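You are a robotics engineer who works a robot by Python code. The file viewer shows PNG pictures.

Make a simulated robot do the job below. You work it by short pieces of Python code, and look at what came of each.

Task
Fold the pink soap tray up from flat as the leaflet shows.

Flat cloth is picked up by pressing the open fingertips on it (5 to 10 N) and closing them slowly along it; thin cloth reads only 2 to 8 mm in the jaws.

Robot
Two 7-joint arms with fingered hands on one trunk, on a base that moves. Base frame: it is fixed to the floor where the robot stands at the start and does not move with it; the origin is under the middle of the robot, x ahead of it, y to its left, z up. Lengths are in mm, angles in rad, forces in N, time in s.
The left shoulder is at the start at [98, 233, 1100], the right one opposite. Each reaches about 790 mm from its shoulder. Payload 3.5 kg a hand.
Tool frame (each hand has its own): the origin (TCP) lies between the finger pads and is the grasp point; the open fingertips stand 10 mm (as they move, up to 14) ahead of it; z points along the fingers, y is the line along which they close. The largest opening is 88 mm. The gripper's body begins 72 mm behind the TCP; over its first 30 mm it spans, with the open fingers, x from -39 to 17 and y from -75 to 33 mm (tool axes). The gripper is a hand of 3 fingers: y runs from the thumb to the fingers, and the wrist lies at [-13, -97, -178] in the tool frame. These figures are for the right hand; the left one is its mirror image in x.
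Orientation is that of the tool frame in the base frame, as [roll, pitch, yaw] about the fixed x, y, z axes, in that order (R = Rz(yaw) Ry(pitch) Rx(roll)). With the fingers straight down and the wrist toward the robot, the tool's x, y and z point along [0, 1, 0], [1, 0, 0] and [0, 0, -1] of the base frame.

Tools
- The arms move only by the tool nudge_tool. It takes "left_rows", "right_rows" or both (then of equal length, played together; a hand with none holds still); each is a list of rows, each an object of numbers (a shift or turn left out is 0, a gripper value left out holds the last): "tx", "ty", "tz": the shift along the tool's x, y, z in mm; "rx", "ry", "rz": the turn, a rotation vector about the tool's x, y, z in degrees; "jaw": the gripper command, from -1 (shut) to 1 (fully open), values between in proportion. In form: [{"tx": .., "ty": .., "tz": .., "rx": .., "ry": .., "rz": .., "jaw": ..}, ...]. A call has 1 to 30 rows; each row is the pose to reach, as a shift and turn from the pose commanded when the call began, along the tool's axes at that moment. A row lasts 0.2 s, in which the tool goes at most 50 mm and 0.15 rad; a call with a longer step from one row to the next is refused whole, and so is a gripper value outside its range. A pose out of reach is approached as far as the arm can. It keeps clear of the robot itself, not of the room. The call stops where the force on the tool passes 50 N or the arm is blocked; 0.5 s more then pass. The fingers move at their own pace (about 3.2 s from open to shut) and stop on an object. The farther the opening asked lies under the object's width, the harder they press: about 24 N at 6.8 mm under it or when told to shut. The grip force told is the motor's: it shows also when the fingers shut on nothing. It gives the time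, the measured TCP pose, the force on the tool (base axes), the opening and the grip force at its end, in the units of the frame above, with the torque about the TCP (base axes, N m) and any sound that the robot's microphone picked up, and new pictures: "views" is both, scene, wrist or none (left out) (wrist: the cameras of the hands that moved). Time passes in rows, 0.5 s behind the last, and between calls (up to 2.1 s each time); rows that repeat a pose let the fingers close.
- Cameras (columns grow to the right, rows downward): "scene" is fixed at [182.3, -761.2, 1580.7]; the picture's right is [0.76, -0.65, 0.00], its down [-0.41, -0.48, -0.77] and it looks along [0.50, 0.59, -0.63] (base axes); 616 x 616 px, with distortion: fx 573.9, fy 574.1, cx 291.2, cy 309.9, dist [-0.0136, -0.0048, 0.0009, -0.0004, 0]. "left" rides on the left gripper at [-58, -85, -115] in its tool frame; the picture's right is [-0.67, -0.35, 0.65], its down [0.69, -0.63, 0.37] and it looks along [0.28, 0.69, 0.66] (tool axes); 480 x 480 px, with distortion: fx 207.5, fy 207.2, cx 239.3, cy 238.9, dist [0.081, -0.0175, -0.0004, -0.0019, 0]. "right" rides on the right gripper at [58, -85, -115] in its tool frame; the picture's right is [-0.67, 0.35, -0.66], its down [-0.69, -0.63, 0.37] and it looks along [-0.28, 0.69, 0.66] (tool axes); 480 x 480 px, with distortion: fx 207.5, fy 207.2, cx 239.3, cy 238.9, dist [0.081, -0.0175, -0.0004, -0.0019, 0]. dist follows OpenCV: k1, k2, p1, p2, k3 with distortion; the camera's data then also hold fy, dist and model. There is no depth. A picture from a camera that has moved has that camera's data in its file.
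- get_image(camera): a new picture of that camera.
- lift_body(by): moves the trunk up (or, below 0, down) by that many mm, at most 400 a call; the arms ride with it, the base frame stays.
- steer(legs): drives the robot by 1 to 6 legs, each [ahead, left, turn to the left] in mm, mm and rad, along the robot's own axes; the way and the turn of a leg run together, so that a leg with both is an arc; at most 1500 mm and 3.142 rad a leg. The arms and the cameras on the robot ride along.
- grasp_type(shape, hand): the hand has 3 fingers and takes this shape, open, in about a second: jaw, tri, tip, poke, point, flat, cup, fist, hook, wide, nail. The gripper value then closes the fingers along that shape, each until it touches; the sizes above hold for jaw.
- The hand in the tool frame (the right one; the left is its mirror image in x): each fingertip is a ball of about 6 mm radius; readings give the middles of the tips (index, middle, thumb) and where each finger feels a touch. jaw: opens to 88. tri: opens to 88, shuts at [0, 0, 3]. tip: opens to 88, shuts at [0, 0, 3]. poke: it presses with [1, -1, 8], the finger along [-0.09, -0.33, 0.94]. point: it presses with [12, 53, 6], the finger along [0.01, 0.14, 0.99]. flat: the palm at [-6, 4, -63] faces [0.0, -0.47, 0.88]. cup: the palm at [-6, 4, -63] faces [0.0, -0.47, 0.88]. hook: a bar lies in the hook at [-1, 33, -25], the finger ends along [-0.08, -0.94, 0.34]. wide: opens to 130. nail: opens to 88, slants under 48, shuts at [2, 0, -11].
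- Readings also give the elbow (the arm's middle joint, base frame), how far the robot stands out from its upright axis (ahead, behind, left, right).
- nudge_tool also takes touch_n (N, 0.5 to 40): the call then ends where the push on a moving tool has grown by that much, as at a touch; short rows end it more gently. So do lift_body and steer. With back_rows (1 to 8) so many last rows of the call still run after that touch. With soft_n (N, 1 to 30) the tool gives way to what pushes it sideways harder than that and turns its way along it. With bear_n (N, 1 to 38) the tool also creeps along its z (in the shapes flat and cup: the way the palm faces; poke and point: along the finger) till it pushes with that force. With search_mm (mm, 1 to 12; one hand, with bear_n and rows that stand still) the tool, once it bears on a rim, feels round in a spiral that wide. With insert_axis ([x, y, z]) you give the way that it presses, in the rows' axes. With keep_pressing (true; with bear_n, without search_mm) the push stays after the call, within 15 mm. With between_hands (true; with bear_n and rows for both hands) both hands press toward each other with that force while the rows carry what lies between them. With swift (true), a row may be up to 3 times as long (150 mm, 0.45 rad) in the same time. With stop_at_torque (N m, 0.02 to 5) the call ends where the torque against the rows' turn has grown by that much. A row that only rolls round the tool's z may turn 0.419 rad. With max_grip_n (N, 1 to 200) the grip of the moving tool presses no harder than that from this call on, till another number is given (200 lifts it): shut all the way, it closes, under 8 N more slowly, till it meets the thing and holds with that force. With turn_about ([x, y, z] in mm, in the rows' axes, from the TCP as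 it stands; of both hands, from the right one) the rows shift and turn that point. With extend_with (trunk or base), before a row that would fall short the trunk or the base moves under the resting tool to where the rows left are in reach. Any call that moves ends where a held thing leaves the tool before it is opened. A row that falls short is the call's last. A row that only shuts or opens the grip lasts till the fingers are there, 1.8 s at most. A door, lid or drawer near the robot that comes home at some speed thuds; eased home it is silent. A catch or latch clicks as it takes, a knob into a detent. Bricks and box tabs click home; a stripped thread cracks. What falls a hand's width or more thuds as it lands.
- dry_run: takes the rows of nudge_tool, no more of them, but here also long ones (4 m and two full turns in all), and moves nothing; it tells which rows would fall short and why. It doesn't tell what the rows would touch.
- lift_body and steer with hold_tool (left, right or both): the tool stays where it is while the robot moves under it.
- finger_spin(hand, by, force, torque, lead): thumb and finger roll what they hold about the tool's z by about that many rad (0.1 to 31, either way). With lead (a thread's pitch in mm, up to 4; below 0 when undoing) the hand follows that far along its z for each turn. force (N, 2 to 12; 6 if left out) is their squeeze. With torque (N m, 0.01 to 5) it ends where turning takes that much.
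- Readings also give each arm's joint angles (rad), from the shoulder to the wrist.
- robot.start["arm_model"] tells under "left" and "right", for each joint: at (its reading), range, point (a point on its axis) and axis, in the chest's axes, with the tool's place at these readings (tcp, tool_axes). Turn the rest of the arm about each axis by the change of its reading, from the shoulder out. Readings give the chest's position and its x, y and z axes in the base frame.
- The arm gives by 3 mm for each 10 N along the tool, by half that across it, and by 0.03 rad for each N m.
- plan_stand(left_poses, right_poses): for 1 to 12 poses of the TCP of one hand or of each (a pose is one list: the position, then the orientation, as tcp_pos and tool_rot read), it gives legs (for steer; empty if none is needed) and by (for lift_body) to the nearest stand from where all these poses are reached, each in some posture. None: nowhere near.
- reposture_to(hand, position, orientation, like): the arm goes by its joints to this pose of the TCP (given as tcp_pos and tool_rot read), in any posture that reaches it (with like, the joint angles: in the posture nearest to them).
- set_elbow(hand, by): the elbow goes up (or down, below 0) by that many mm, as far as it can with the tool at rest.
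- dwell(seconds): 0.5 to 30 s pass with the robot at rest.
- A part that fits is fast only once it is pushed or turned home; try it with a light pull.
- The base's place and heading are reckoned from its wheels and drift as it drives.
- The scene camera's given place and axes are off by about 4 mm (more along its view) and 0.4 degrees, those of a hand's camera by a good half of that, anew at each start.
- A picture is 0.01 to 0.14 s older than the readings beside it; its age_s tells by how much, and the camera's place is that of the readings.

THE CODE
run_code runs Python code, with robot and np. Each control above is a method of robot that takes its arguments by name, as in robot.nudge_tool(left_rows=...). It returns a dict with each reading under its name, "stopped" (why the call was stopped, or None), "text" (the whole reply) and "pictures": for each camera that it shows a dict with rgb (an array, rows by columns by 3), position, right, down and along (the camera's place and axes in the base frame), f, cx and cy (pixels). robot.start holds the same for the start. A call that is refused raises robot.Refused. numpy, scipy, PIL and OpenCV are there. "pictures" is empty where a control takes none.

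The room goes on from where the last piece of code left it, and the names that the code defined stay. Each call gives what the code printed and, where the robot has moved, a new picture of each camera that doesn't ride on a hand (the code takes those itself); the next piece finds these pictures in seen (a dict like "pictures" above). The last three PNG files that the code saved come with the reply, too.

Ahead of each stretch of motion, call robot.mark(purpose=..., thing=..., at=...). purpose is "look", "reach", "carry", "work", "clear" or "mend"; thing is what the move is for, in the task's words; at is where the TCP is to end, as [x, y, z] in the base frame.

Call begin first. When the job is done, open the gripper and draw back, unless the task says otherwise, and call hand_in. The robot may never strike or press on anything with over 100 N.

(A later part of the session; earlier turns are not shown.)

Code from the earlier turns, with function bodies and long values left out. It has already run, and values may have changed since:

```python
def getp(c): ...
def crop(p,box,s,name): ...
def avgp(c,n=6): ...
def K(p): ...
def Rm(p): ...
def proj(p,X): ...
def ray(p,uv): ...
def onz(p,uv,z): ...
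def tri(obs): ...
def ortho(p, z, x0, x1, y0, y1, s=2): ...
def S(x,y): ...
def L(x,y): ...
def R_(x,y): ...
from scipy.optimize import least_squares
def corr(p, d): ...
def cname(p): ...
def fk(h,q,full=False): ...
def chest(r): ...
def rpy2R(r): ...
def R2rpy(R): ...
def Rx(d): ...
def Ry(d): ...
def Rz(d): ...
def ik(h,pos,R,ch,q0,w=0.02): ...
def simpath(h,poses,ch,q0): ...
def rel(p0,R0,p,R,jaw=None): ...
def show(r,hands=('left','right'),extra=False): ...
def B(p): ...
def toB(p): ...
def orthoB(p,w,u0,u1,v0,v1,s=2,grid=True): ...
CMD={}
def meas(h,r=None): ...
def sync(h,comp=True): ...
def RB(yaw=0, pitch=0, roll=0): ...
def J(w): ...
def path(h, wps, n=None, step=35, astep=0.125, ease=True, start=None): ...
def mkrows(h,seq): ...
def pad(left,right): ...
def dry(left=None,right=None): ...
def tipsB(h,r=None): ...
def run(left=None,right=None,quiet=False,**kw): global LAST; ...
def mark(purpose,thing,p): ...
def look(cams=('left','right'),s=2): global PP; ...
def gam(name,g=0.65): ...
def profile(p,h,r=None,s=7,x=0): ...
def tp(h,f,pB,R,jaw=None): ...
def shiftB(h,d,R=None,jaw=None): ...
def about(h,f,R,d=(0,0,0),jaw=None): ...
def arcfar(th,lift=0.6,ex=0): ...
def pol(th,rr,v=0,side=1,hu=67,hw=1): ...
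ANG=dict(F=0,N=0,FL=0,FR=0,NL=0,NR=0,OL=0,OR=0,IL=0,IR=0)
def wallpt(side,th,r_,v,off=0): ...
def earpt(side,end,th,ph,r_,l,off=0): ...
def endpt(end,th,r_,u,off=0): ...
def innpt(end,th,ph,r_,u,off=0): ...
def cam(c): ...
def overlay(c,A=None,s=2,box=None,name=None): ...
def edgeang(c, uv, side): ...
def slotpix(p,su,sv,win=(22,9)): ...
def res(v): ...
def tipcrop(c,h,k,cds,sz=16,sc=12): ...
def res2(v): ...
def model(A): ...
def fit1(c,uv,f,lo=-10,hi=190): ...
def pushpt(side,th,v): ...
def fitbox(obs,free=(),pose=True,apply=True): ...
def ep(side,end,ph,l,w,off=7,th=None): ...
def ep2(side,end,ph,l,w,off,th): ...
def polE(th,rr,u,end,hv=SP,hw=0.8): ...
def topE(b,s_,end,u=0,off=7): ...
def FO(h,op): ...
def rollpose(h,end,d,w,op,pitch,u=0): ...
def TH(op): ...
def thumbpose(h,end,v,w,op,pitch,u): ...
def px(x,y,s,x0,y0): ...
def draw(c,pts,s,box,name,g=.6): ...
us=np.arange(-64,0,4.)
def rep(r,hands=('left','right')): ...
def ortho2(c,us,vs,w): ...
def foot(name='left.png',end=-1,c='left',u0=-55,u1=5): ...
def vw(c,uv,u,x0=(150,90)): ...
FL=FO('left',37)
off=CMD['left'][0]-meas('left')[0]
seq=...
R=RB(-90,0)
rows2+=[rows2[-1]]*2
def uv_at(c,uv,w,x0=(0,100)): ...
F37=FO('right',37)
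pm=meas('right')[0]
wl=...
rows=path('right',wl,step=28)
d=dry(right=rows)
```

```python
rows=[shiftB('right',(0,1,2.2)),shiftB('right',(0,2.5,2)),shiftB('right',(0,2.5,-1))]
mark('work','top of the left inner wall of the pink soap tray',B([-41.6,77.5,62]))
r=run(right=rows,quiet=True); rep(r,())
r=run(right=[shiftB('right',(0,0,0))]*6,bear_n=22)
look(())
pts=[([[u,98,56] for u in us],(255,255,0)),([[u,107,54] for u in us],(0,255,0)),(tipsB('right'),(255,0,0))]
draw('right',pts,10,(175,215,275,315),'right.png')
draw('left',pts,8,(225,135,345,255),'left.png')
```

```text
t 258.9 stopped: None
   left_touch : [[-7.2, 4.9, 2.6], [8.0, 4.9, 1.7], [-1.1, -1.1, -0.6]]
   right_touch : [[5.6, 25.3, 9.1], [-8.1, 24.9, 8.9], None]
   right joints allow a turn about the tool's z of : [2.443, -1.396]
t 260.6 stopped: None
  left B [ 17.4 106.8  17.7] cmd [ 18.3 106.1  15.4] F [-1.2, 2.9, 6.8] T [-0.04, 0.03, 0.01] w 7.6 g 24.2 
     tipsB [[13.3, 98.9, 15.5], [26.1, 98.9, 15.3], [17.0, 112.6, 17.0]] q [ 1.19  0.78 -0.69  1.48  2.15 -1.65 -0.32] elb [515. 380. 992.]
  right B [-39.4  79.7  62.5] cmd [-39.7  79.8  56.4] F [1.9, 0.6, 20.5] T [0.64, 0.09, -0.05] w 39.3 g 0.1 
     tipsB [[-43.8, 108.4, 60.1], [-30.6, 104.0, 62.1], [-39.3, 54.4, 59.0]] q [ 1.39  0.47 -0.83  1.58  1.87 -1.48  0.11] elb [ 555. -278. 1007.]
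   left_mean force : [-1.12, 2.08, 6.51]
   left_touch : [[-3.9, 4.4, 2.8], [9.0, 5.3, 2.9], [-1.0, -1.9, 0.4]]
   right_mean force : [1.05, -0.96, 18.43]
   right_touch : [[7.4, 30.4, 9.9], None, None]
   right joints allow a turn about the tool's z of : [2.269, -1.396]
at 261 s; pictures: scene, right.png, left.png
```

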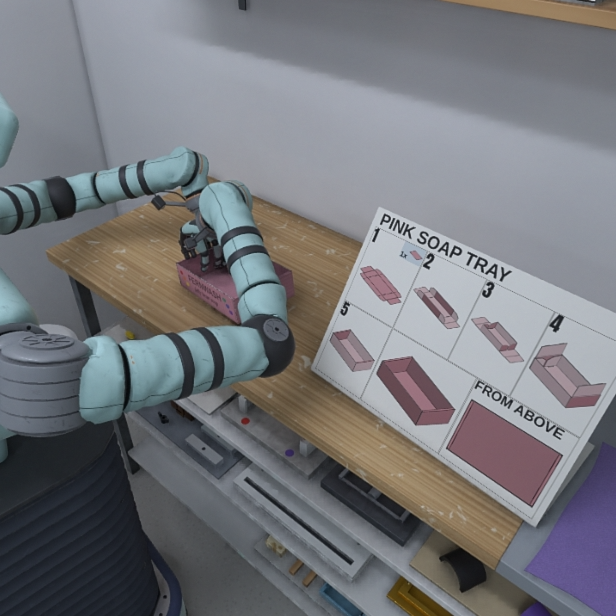

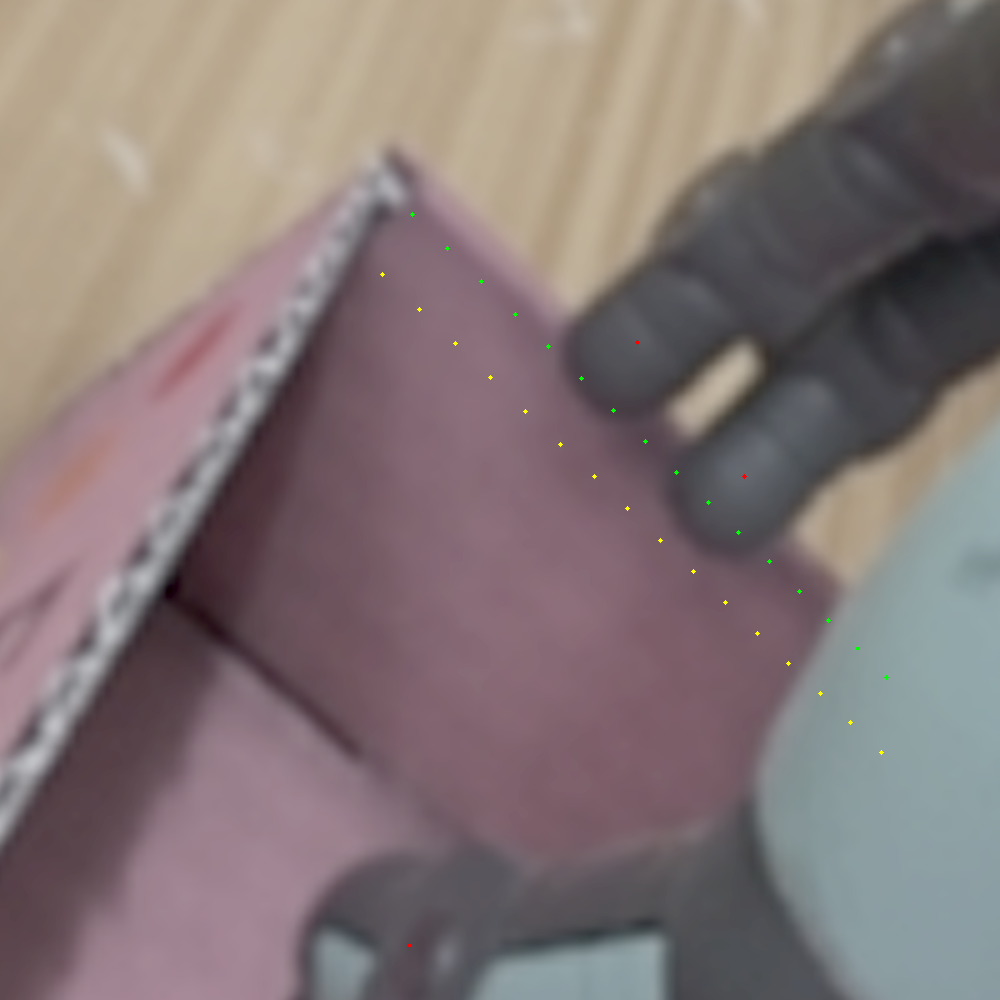

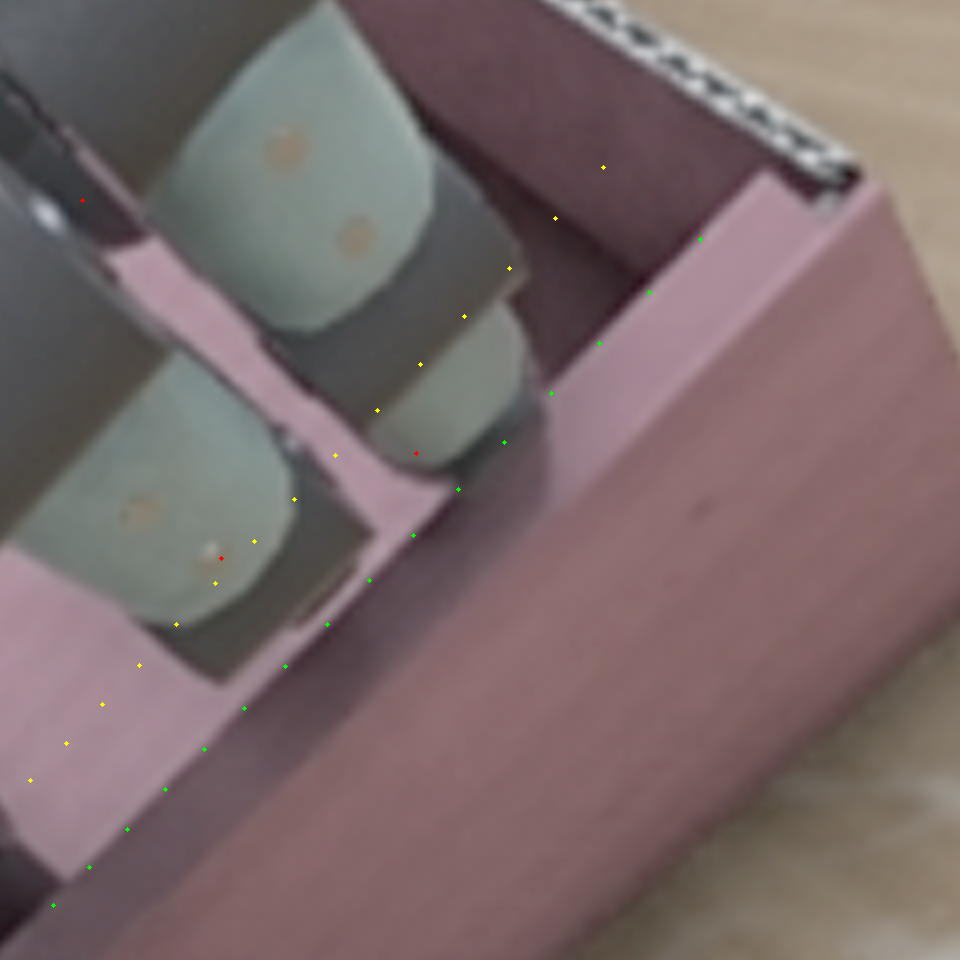

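```python
crop(PP['scene'],(160,225,310,345),6,'scene0.png')
rows=[shiftB('right',d) for d in [(0,-1.5,1.2),(0,-3,2.6),(0,-4.5,4.2),(0,-5.5,6),(0,-5,8.5),(0,-3,10),(0,-1,10)]]
mark('mend','top of the left inner wall of the pink soap tray',rows[-1][0])
r=run(right=rows)
look(())
pts=[([[u,98,56] for u in us],(255,255,0)),([[u,107,54] for u in us],(0,255,0)),(tipsB('right'),(255,0,0))]
draw('right',pts,10,(175,215,275,315),'right.png')
draw('left',pts,8,(225,135,345,255),'left.png')
```

```text
t 262.9 stopped: None
  left B [ 17.8 104.1  17.9] cmd [ 18.3 106.1  15.4] F [-1.8, -1.8, 7.0] T [0.03, 0.01, 0.01] w 7.5 g 24.0 
     tipsB [[13.7, 96.2, 15.7], [25.9, 95.4, 15.3], [17.8, 109.5, 18.6]] q [ 1.2   0.78 -0.69  1.49  2.15 -1.65 -0.31] elb [515. 380. 992.]
  right B [-41.   76.3  63.9] cmd [-39.7  78.8  66.4] F [0.4, -0.6, 0.2] T [0.0, 0.02, 0.01] w 36.8 g 0.1 
     tipsB [[-45.8, 100.3, 62.5], [-32.3, 100.5, 62.9], [-40.9, 50.9, 61.0]] q [ 1.41  0.48 -0.84  1.59  1.88 -1.5   0.13] elb [ 556. -274. 1013.]
   left_touch : [[-4.0, 4.5, 1.8], [8.8, 5.2, 3.2], [-0.4, -0.7, -0.2]]
   right joints allow a turn about the tool's z of : [2.443, -1.396]
at 263 s; pictures: scene, scene0.png, right.png, left.png
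```

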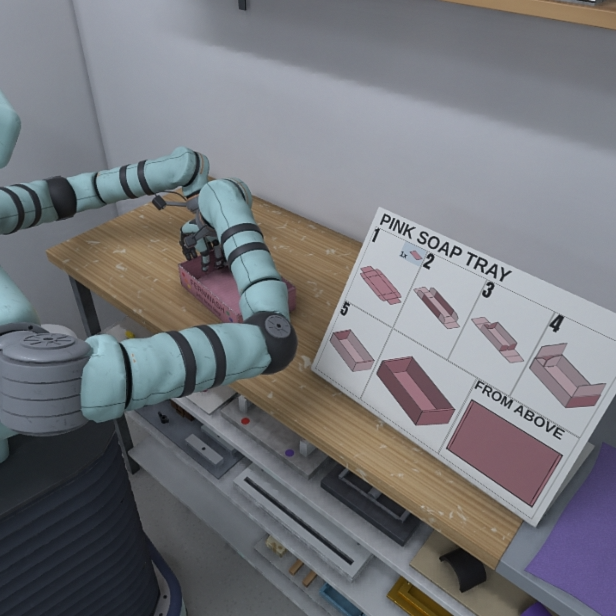

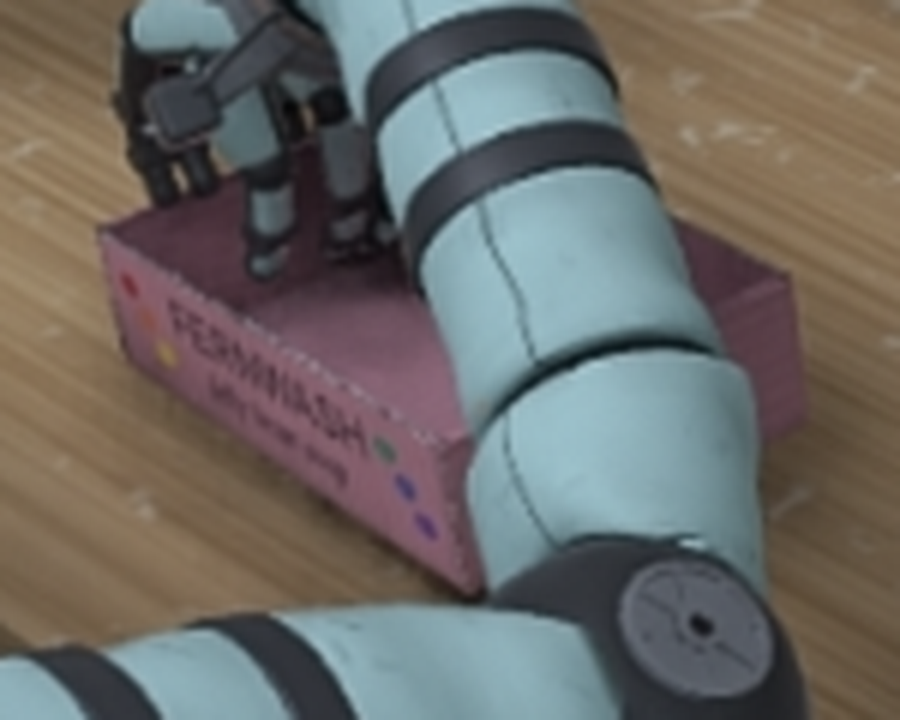

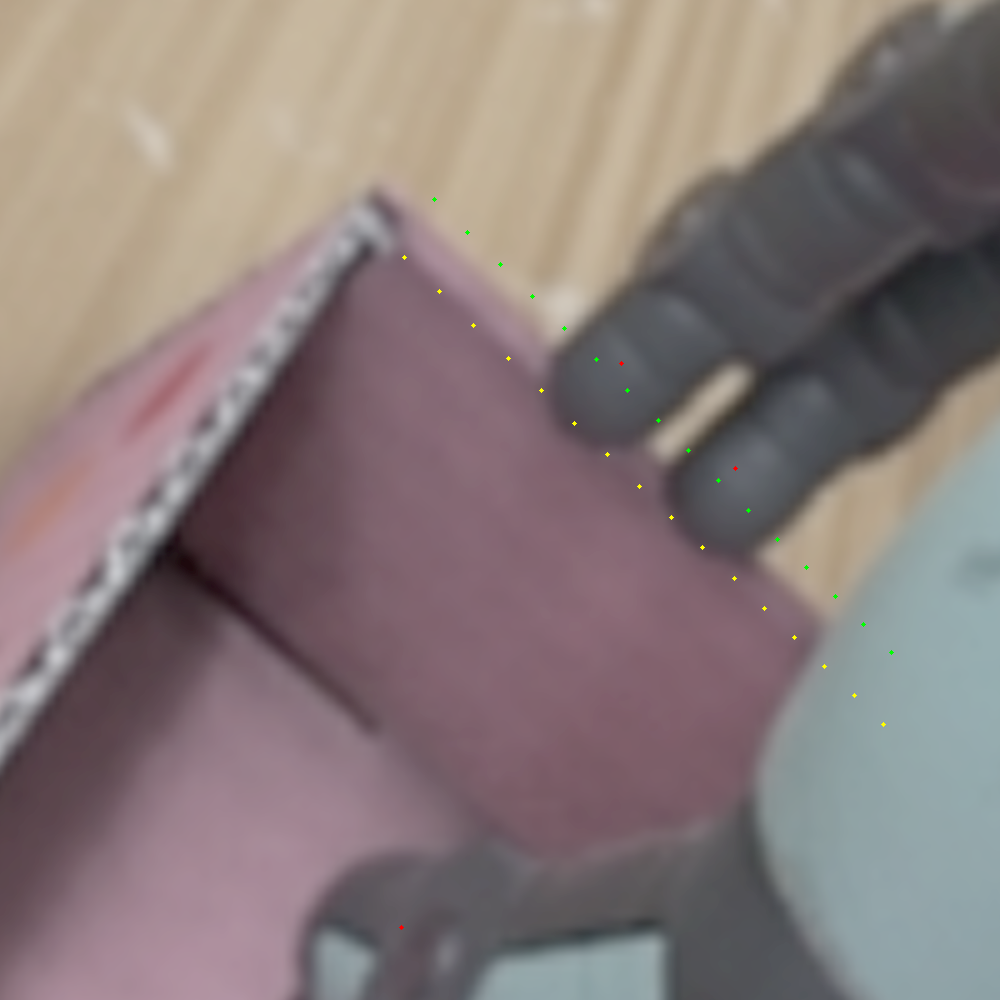

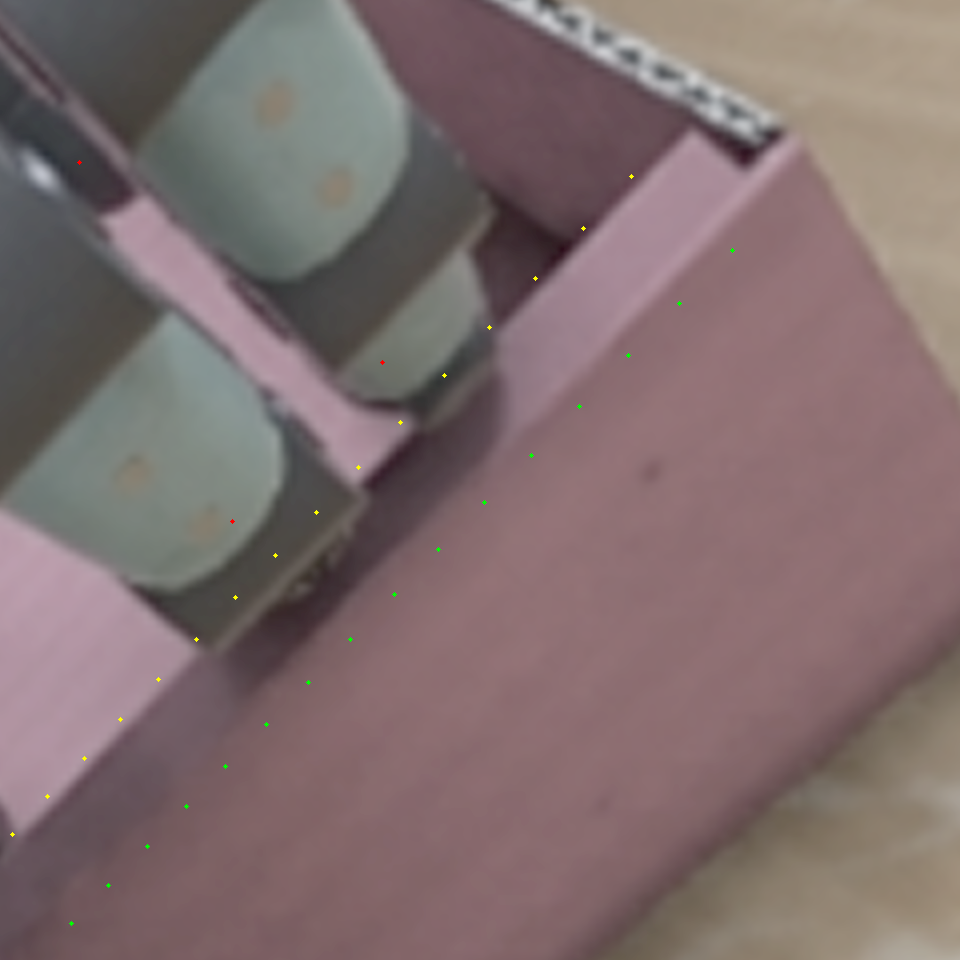

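```python
rows=[shiftB('right',d) for d in [(0,2.8,0.3),(0,2.8,-1),(0,2.3,-2.7),(0,1.3,-4.4),(0,0.3,-6),(0,-0.7,-7.6),(0,-1.5,-9),(0,-1.5,-9)]]
mark('work','top of the left inner wall of the pink soap tray',B([-41,78,61]))
r=run(right=rows)
look(())
pts=[([[u,98,56] for u in us],(255,255,0)),([[u,107,54] for u in us],(0,255,0)),(tipsB('right'),(255,0,0))]
draw('right',pts,10,(175,215,275,315),'right.png')
draw('left',pts,8,(225,135,345,255),'left.png')
```

```text
t 264.7 stopped: None
  left B [ 17.6 104.4  17.7] cmd [ 18.3 106.1  15.4] F [-0.7, -0.2, 6.8] T [0.02, 0.0, 0.01] w 7.6 g 23.5 
     tipsB [[13.5, 96.5, 15.5], [25.7, 95.7, 15.1], [17.6, 109.8, 18.4]] q [ 1.2   0.78 -0.69  1.49  2.15 -1.65 -0.32] elb [515. 380. 992.]
  right B [-41.3  73.8  62.9] cmd [-39.7  77.3  57.4] F [2.2, -1.6, 19.1] T [0.46, 0.13, -0.02] w 37.5 g 0.1 
     tipsB [[-46.2, 98.8, 61.9], [-32.5, 98.0, 62.4], [-41.1, 48.4, 59.6]] q [ 1.39  0.48 -0.83  1.59  1.87 -1.48  0.12] elb [ 558. -278. 1008.]
   left_touch : [[-4.8, 5.4, 1.6], [8.9, 5.0, 2.9], [0.3, -0.2, -0.1]]
   right_touch : [[7.8, 26.4, 10.1], [-8.9, 26.9, 8.8], None]
   right joints allow a turn about the tool's z of : [2.443, -1.396]
at 265 s; pictures: scene, right.png, left.png
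```

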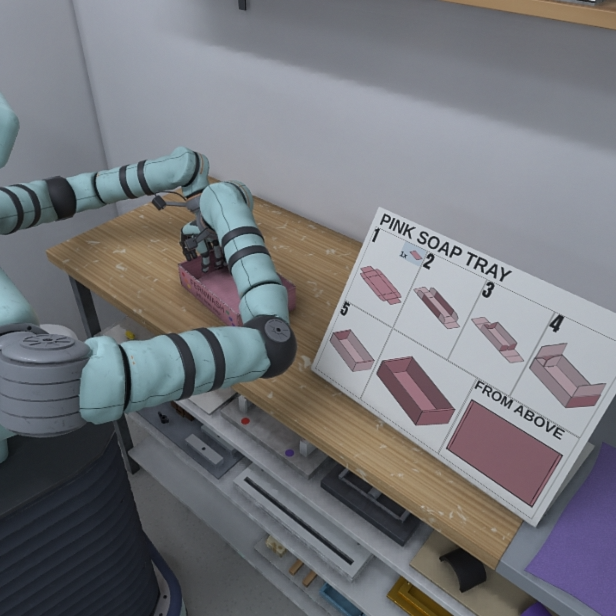

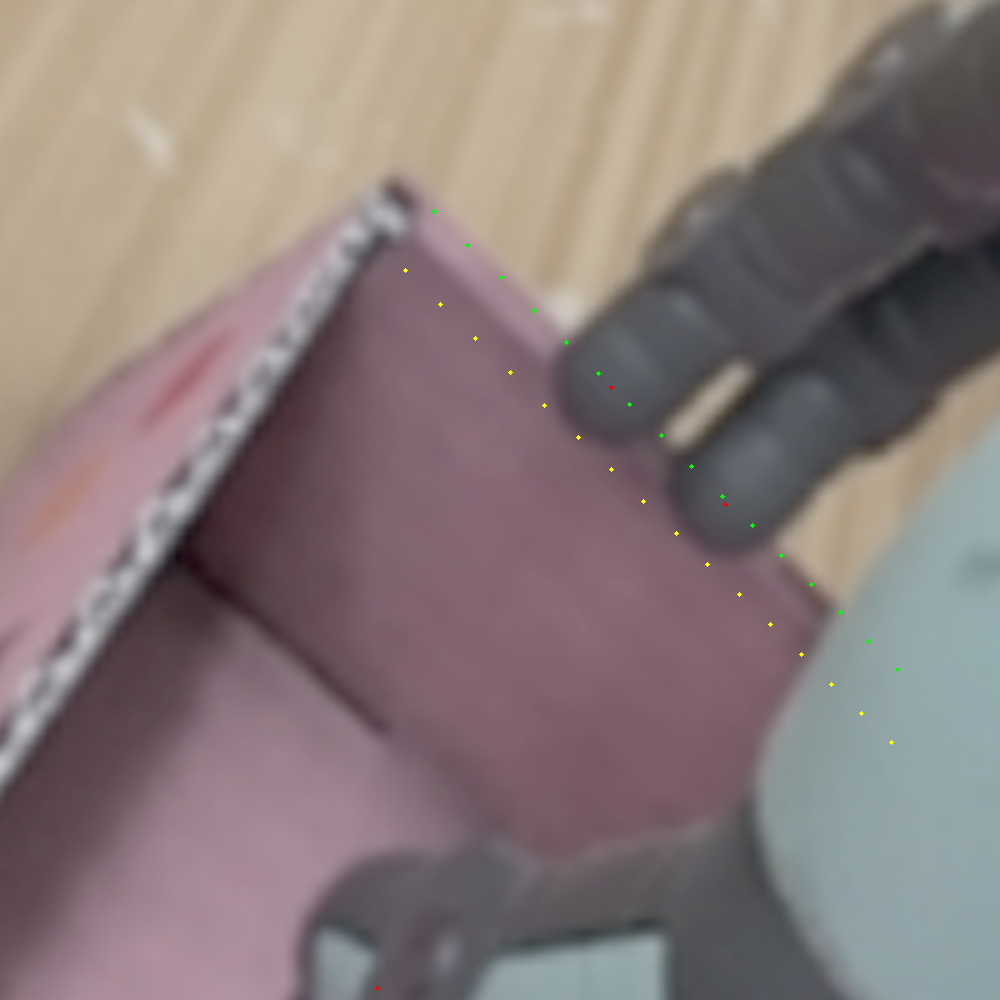

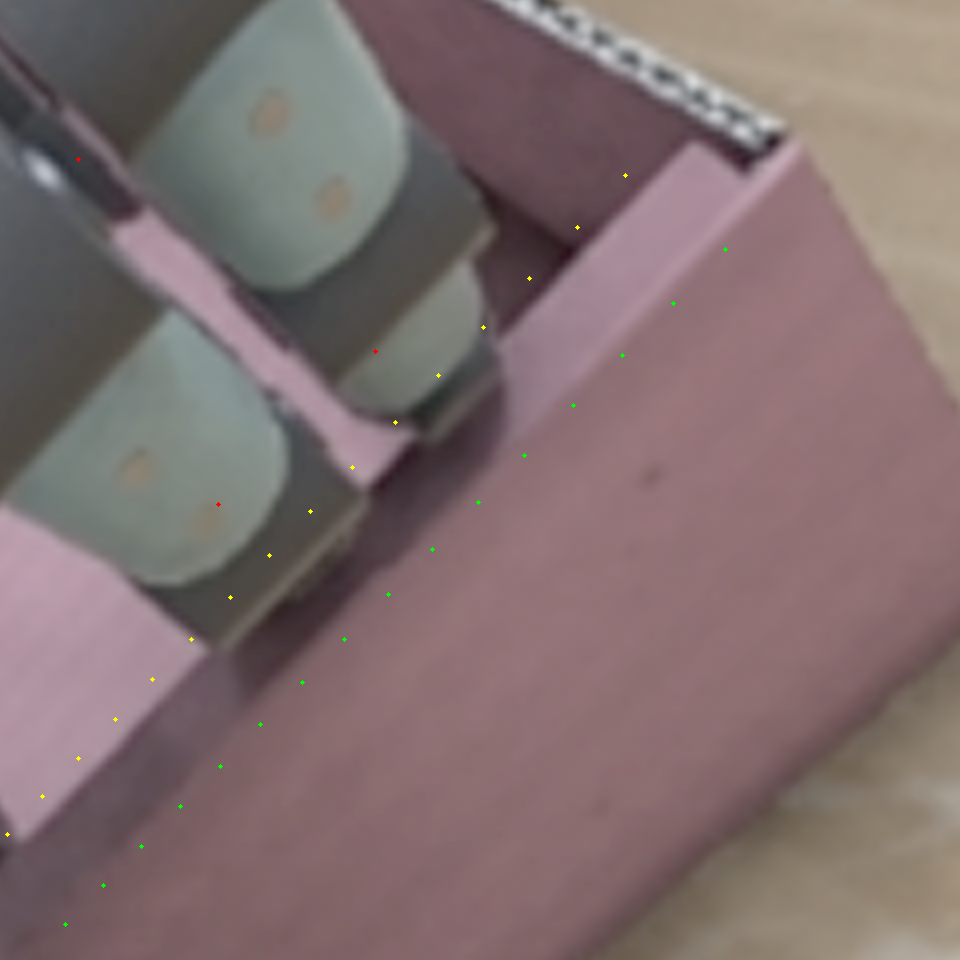

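```python
rowsR=path('right',[shiftB('right',(0,-0.7,-2.5))],n=5,ease=False); rowsR+=[rowsR[-1]]*2
rowsL=path('left',[shiftB('left',(0,0,3),jaw=J(22))],n=3,ease=False)
mark('work','top of the left inner wall of the pink soap tray',B([-41,76,61]))
r=run(left=rowsL,right=rowsR)
look(())
pts=[([[u,98,56] for u in us],(255,255,0)),([[u,107,54] for u in us],(0,255,0)),(tipsB('right'),(255,0,0))]
draw('right',pts,10,(175,215,275,315),'right.png')
draw('left',pts,8,(225,135,345,255),'left.png')
```

```text
t 266.2 stopped: None
  left B [ 17.4 105.5  20. ] cmd [ 18.3 106.1  18.4] F [0.6, -1.5, -1.0] T [0.02, -0.02, 0.01] w 21.2 g 0.1 
     tipsB [[12.5, 88.1, 15.8], [26.3, 87.8, 17.3], [18.5, 123.7, 17.6]] q [ 1.2   0.79 -0.69  1.5   2.15 -1.65 -0.31] elb [517. 380. 998.]
  right B [-40.   75.3  53. ] cmd [-39.7  76.6  54.9] F [-0.1, 0.6, 1.7] T [0.1, 0.01, -0.05] w 37.4 g 0.1 
     tipsB [[-44.3, 99.8, 51.0], [-31.0, 98.8, 50.6], [-39.8, 49.9, 50.1]] q [ 1.39  0.48 -0.84  1.59  1.86 -1.48  0.12] elb [ 554. -276. 1004.]
   left_mean force : [-0.21, 0.22, -0.22]
   right_mean force : [-0.1, -0.3, 2.06]
   right_touch : [None, [-10.5, 37.3, 0.4], None]
   left joints allow a turn about the tool's z of : [1.047, -1.92]
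   right joints allow a turn about the tool's z of : [2.443, -1.396]
   heard : click, click
at 266 s; pictures: scene, right.png, left.png
```

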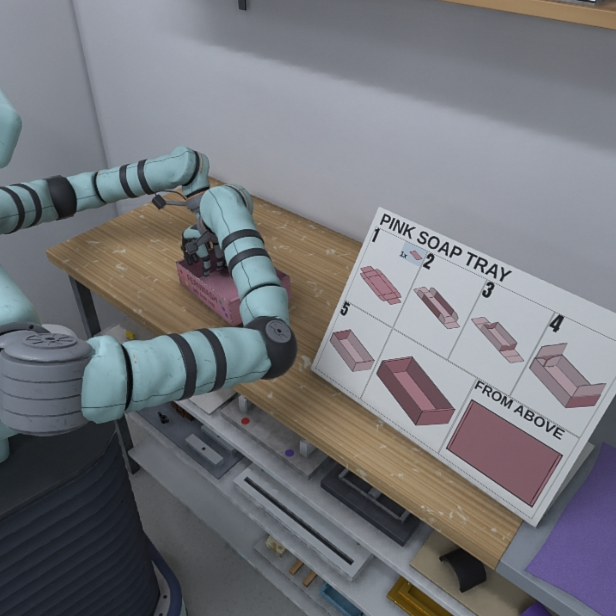

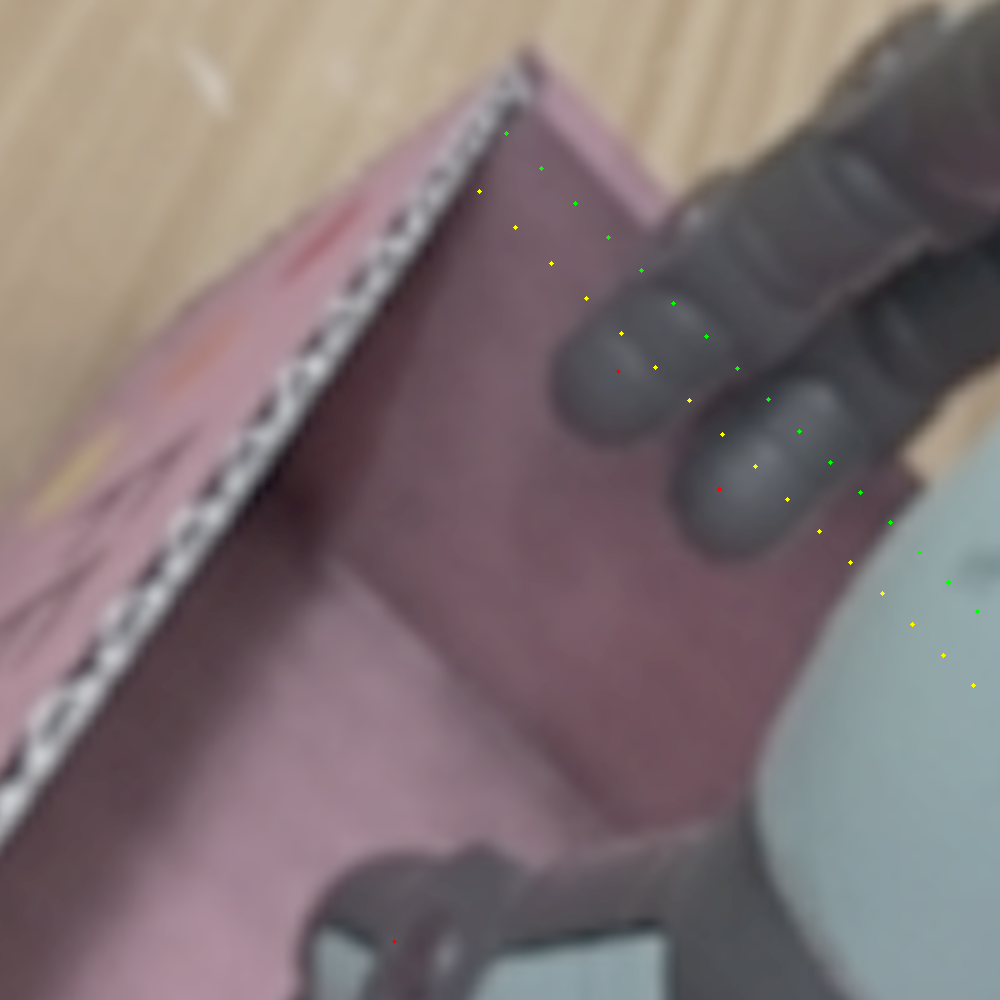

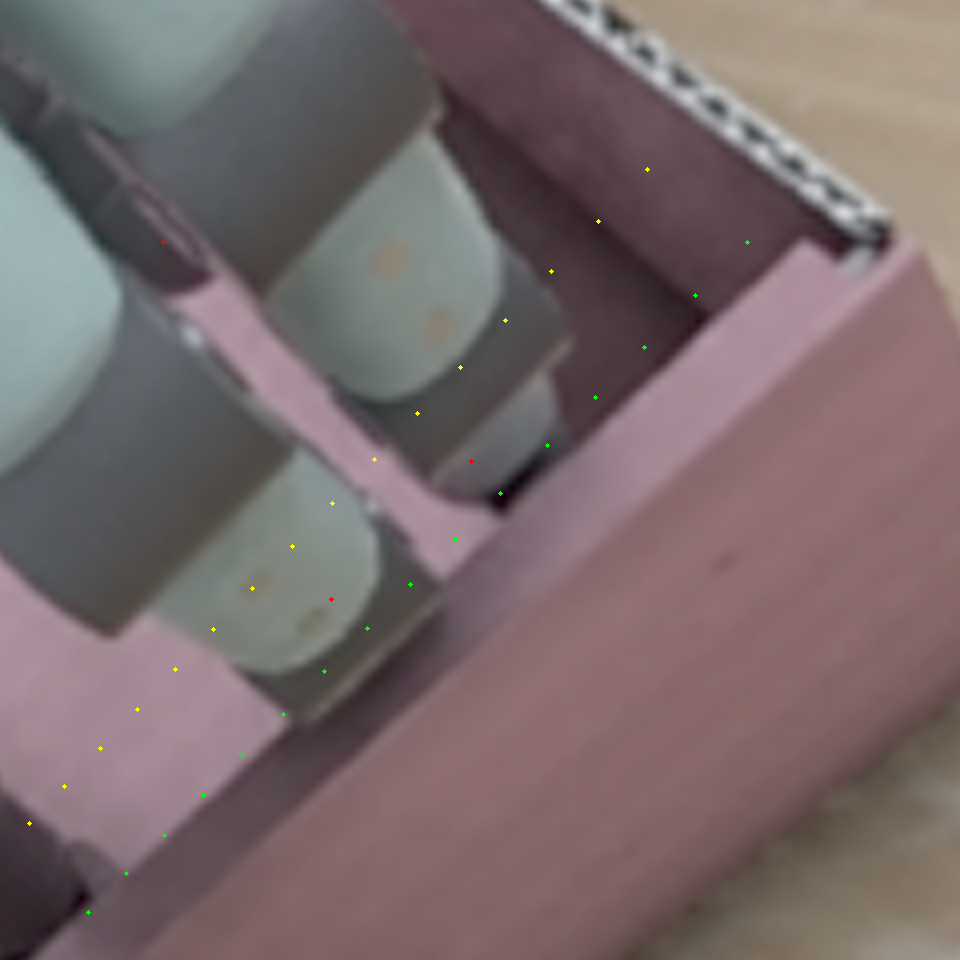

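```python
rows=[shiftB('right',d) for d in [(0,-2,0.3),(0,-4.5,0.8),(0,-7,1.5),(0,-9.5,2.5),(0,-12,4.5),(0,-15,9),(0,-19,17),(0,-22,23)]]
mark('clear','pink soap tray',rows[-1][0])
r=run(right=rows)
look(())
crop(PP['right'],(170,185,290,305),8,'right.png'); gam('right.png',.6)
crop(PP['left'],(110,70,370,340),4,'left.png'); gam('left.png',.6)
```

```text
t 268.8 stopped: None
  left B [ 17.5 105.4  19.6] cmd [ 18.3 106.1  18.4] F [-0.7, 1.0, -0.3] T [0.0, -0.05, 0.01] w 21.2 g 0.0 
     tipsB [[12.6, 88.0, 15.4], [26.4, 87.7, 16.9], [17.7, 123.3, 17.0]] q [ 1.2   0.79 -0.69  1.5   2.15 -1.65 -0.31] elb [516. 380. 998.]
  right B [-40.3  51.2  73.9] cmd [-39.7  54.6  77.9] F [0.1, 0.3, -0.4] T [0.0, 0.0, -0.06] w 36.4 g 0.0 
     tipsB [[-44.6, 75.7, 71.8], [-31.3, 76.5, 70.2], [-40.1, 25.8, 71.1]] q [ 1.4   0.55 -0.82  1.65  1.94 -1.52  0.14] elb [ 553. -297. 1018.]
   right joints allow a turn about the tool's z of : [2.443, -1.222]
at 269 s; pictures: scene, right.png, left.png
```

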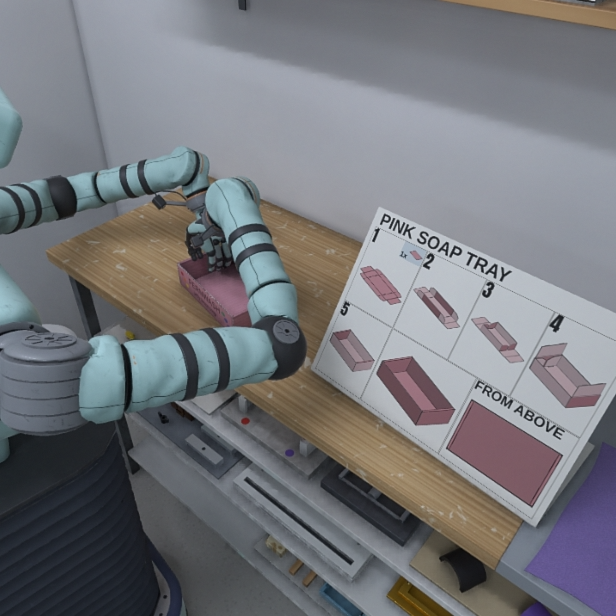

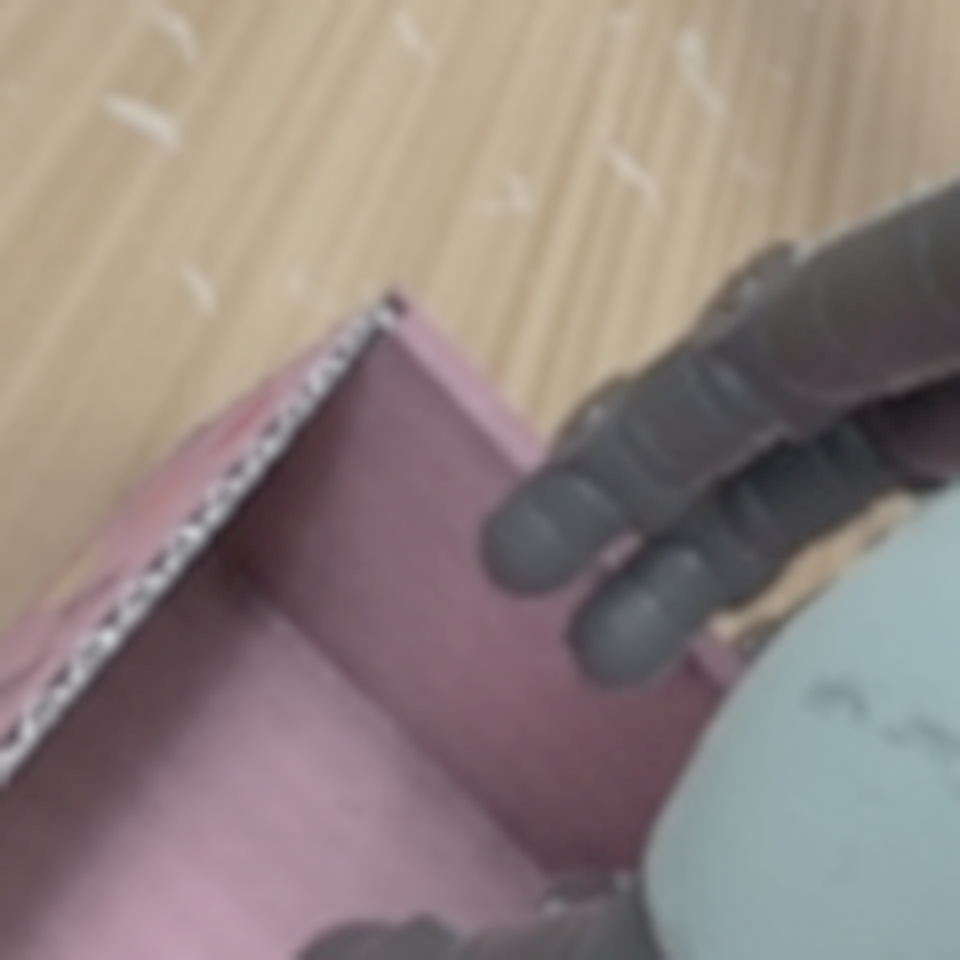

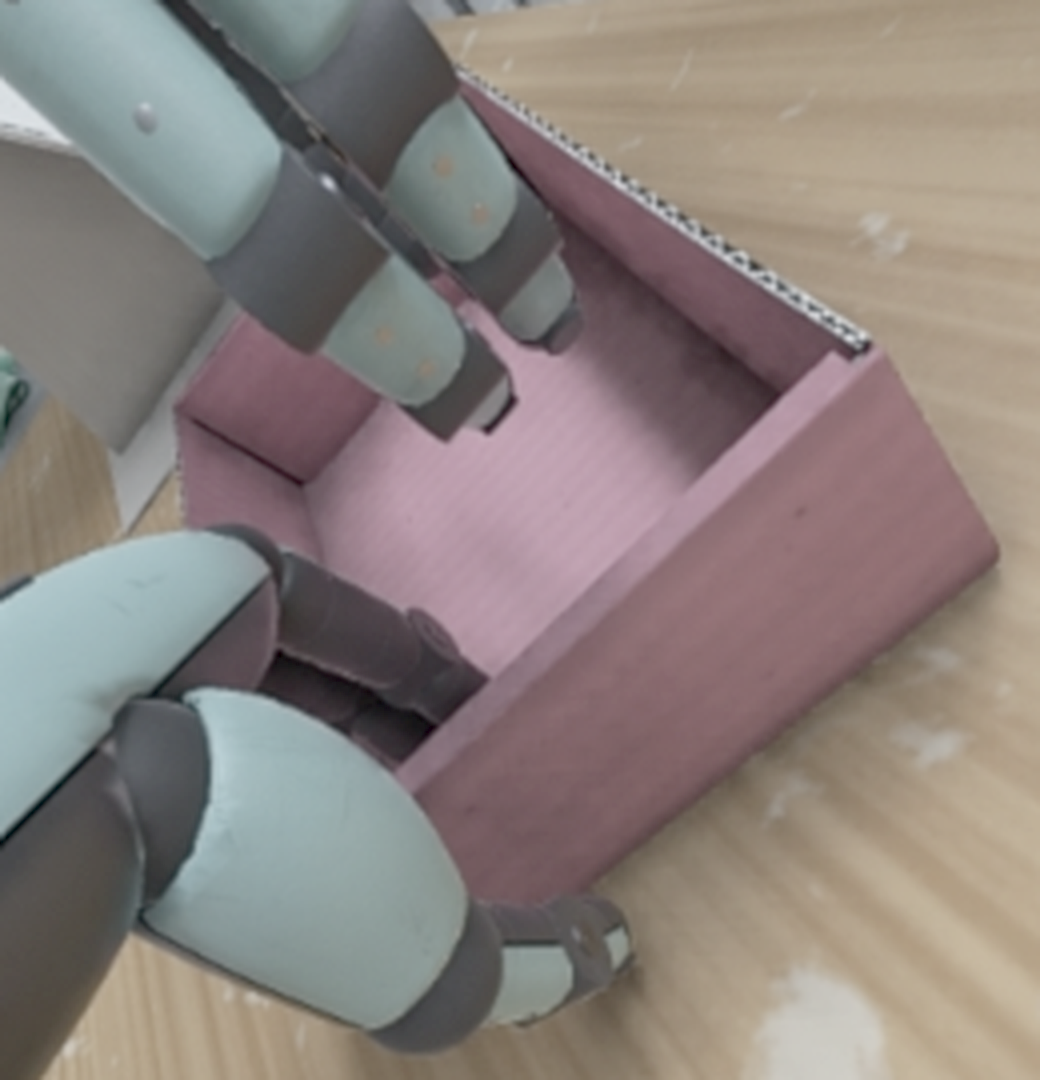

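```python
wlL=[(B([18,106,45]),RB(-90,0),1),(B([15,108,85]),RB(-90,0),1),(B([-40,150,165]),RB(-85,0),1)]
wlR=[(B([-42,25,105]),RB(90,2),1),(B([-70,-120,170]),RB(80,0),1)]
rowsL=path('left',wlL,n=11); rowsR=path('right',wlR,n=11)
d=dry(left=rowsL,right=rowsR); print(d)
if 'every row' in d:
    mark('clear','pink soap tray',rowsL[-1][0])
    r=run(left=rowsL,right=rowsR)
    look(())
    crop(PP['right'],(140,140,480,480),3,'right.png'); gam('right.png',.7)
    crop(PP['left'],(0,140,400,480),3,'left.png'); gam('left.png',.7)
    crop(PP['scene'],(150,205,315,350),6,'scene.png'); gam('scene.png',.7)
```

```text
every row is in reach
t 272.1 stopped: None
  left B [-41.3 149.9 166.2] cmd [-40. 150. 165.] F [-0.1, -1.5, -0.3] T [0.0, -0.01, 0.0] w 85.5 g 0.0 
     tipsB [[-42.1, 100.5, 164.3], [-27.9, 100.6, 162.6], [-45.7, 200.3, 165.1]] q [ 1.36  1.12 -0.62  1.78  2.47 -1.74  0.01] elb [ 486.  439. 1085.]
  right B [ -70.2 -122.2  170.1] cmd [ -70. -120.  170.] F [0.3, 0.0, -1.1] T [-0.06, -0.02, -0.02] w 81.9 g 0.1 
     tipsB [[-67.5, -75.8, 166.3], [-52.4, -74.6, 165.0], [-79.9, -170.9, 169.5]] q [ 1.38  1.12 -0.62  1.98  2.33 -1.65  0.3 ] elb [ 491. -440. 1089.]
   left joints allow a turn about the tool's z of : [0.524, -3.142]
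   right joints allow a turn about the tool's z of : [2.793, -0.698]
at 276 s; pictures: scene, right.png, left.png, scene.png
```

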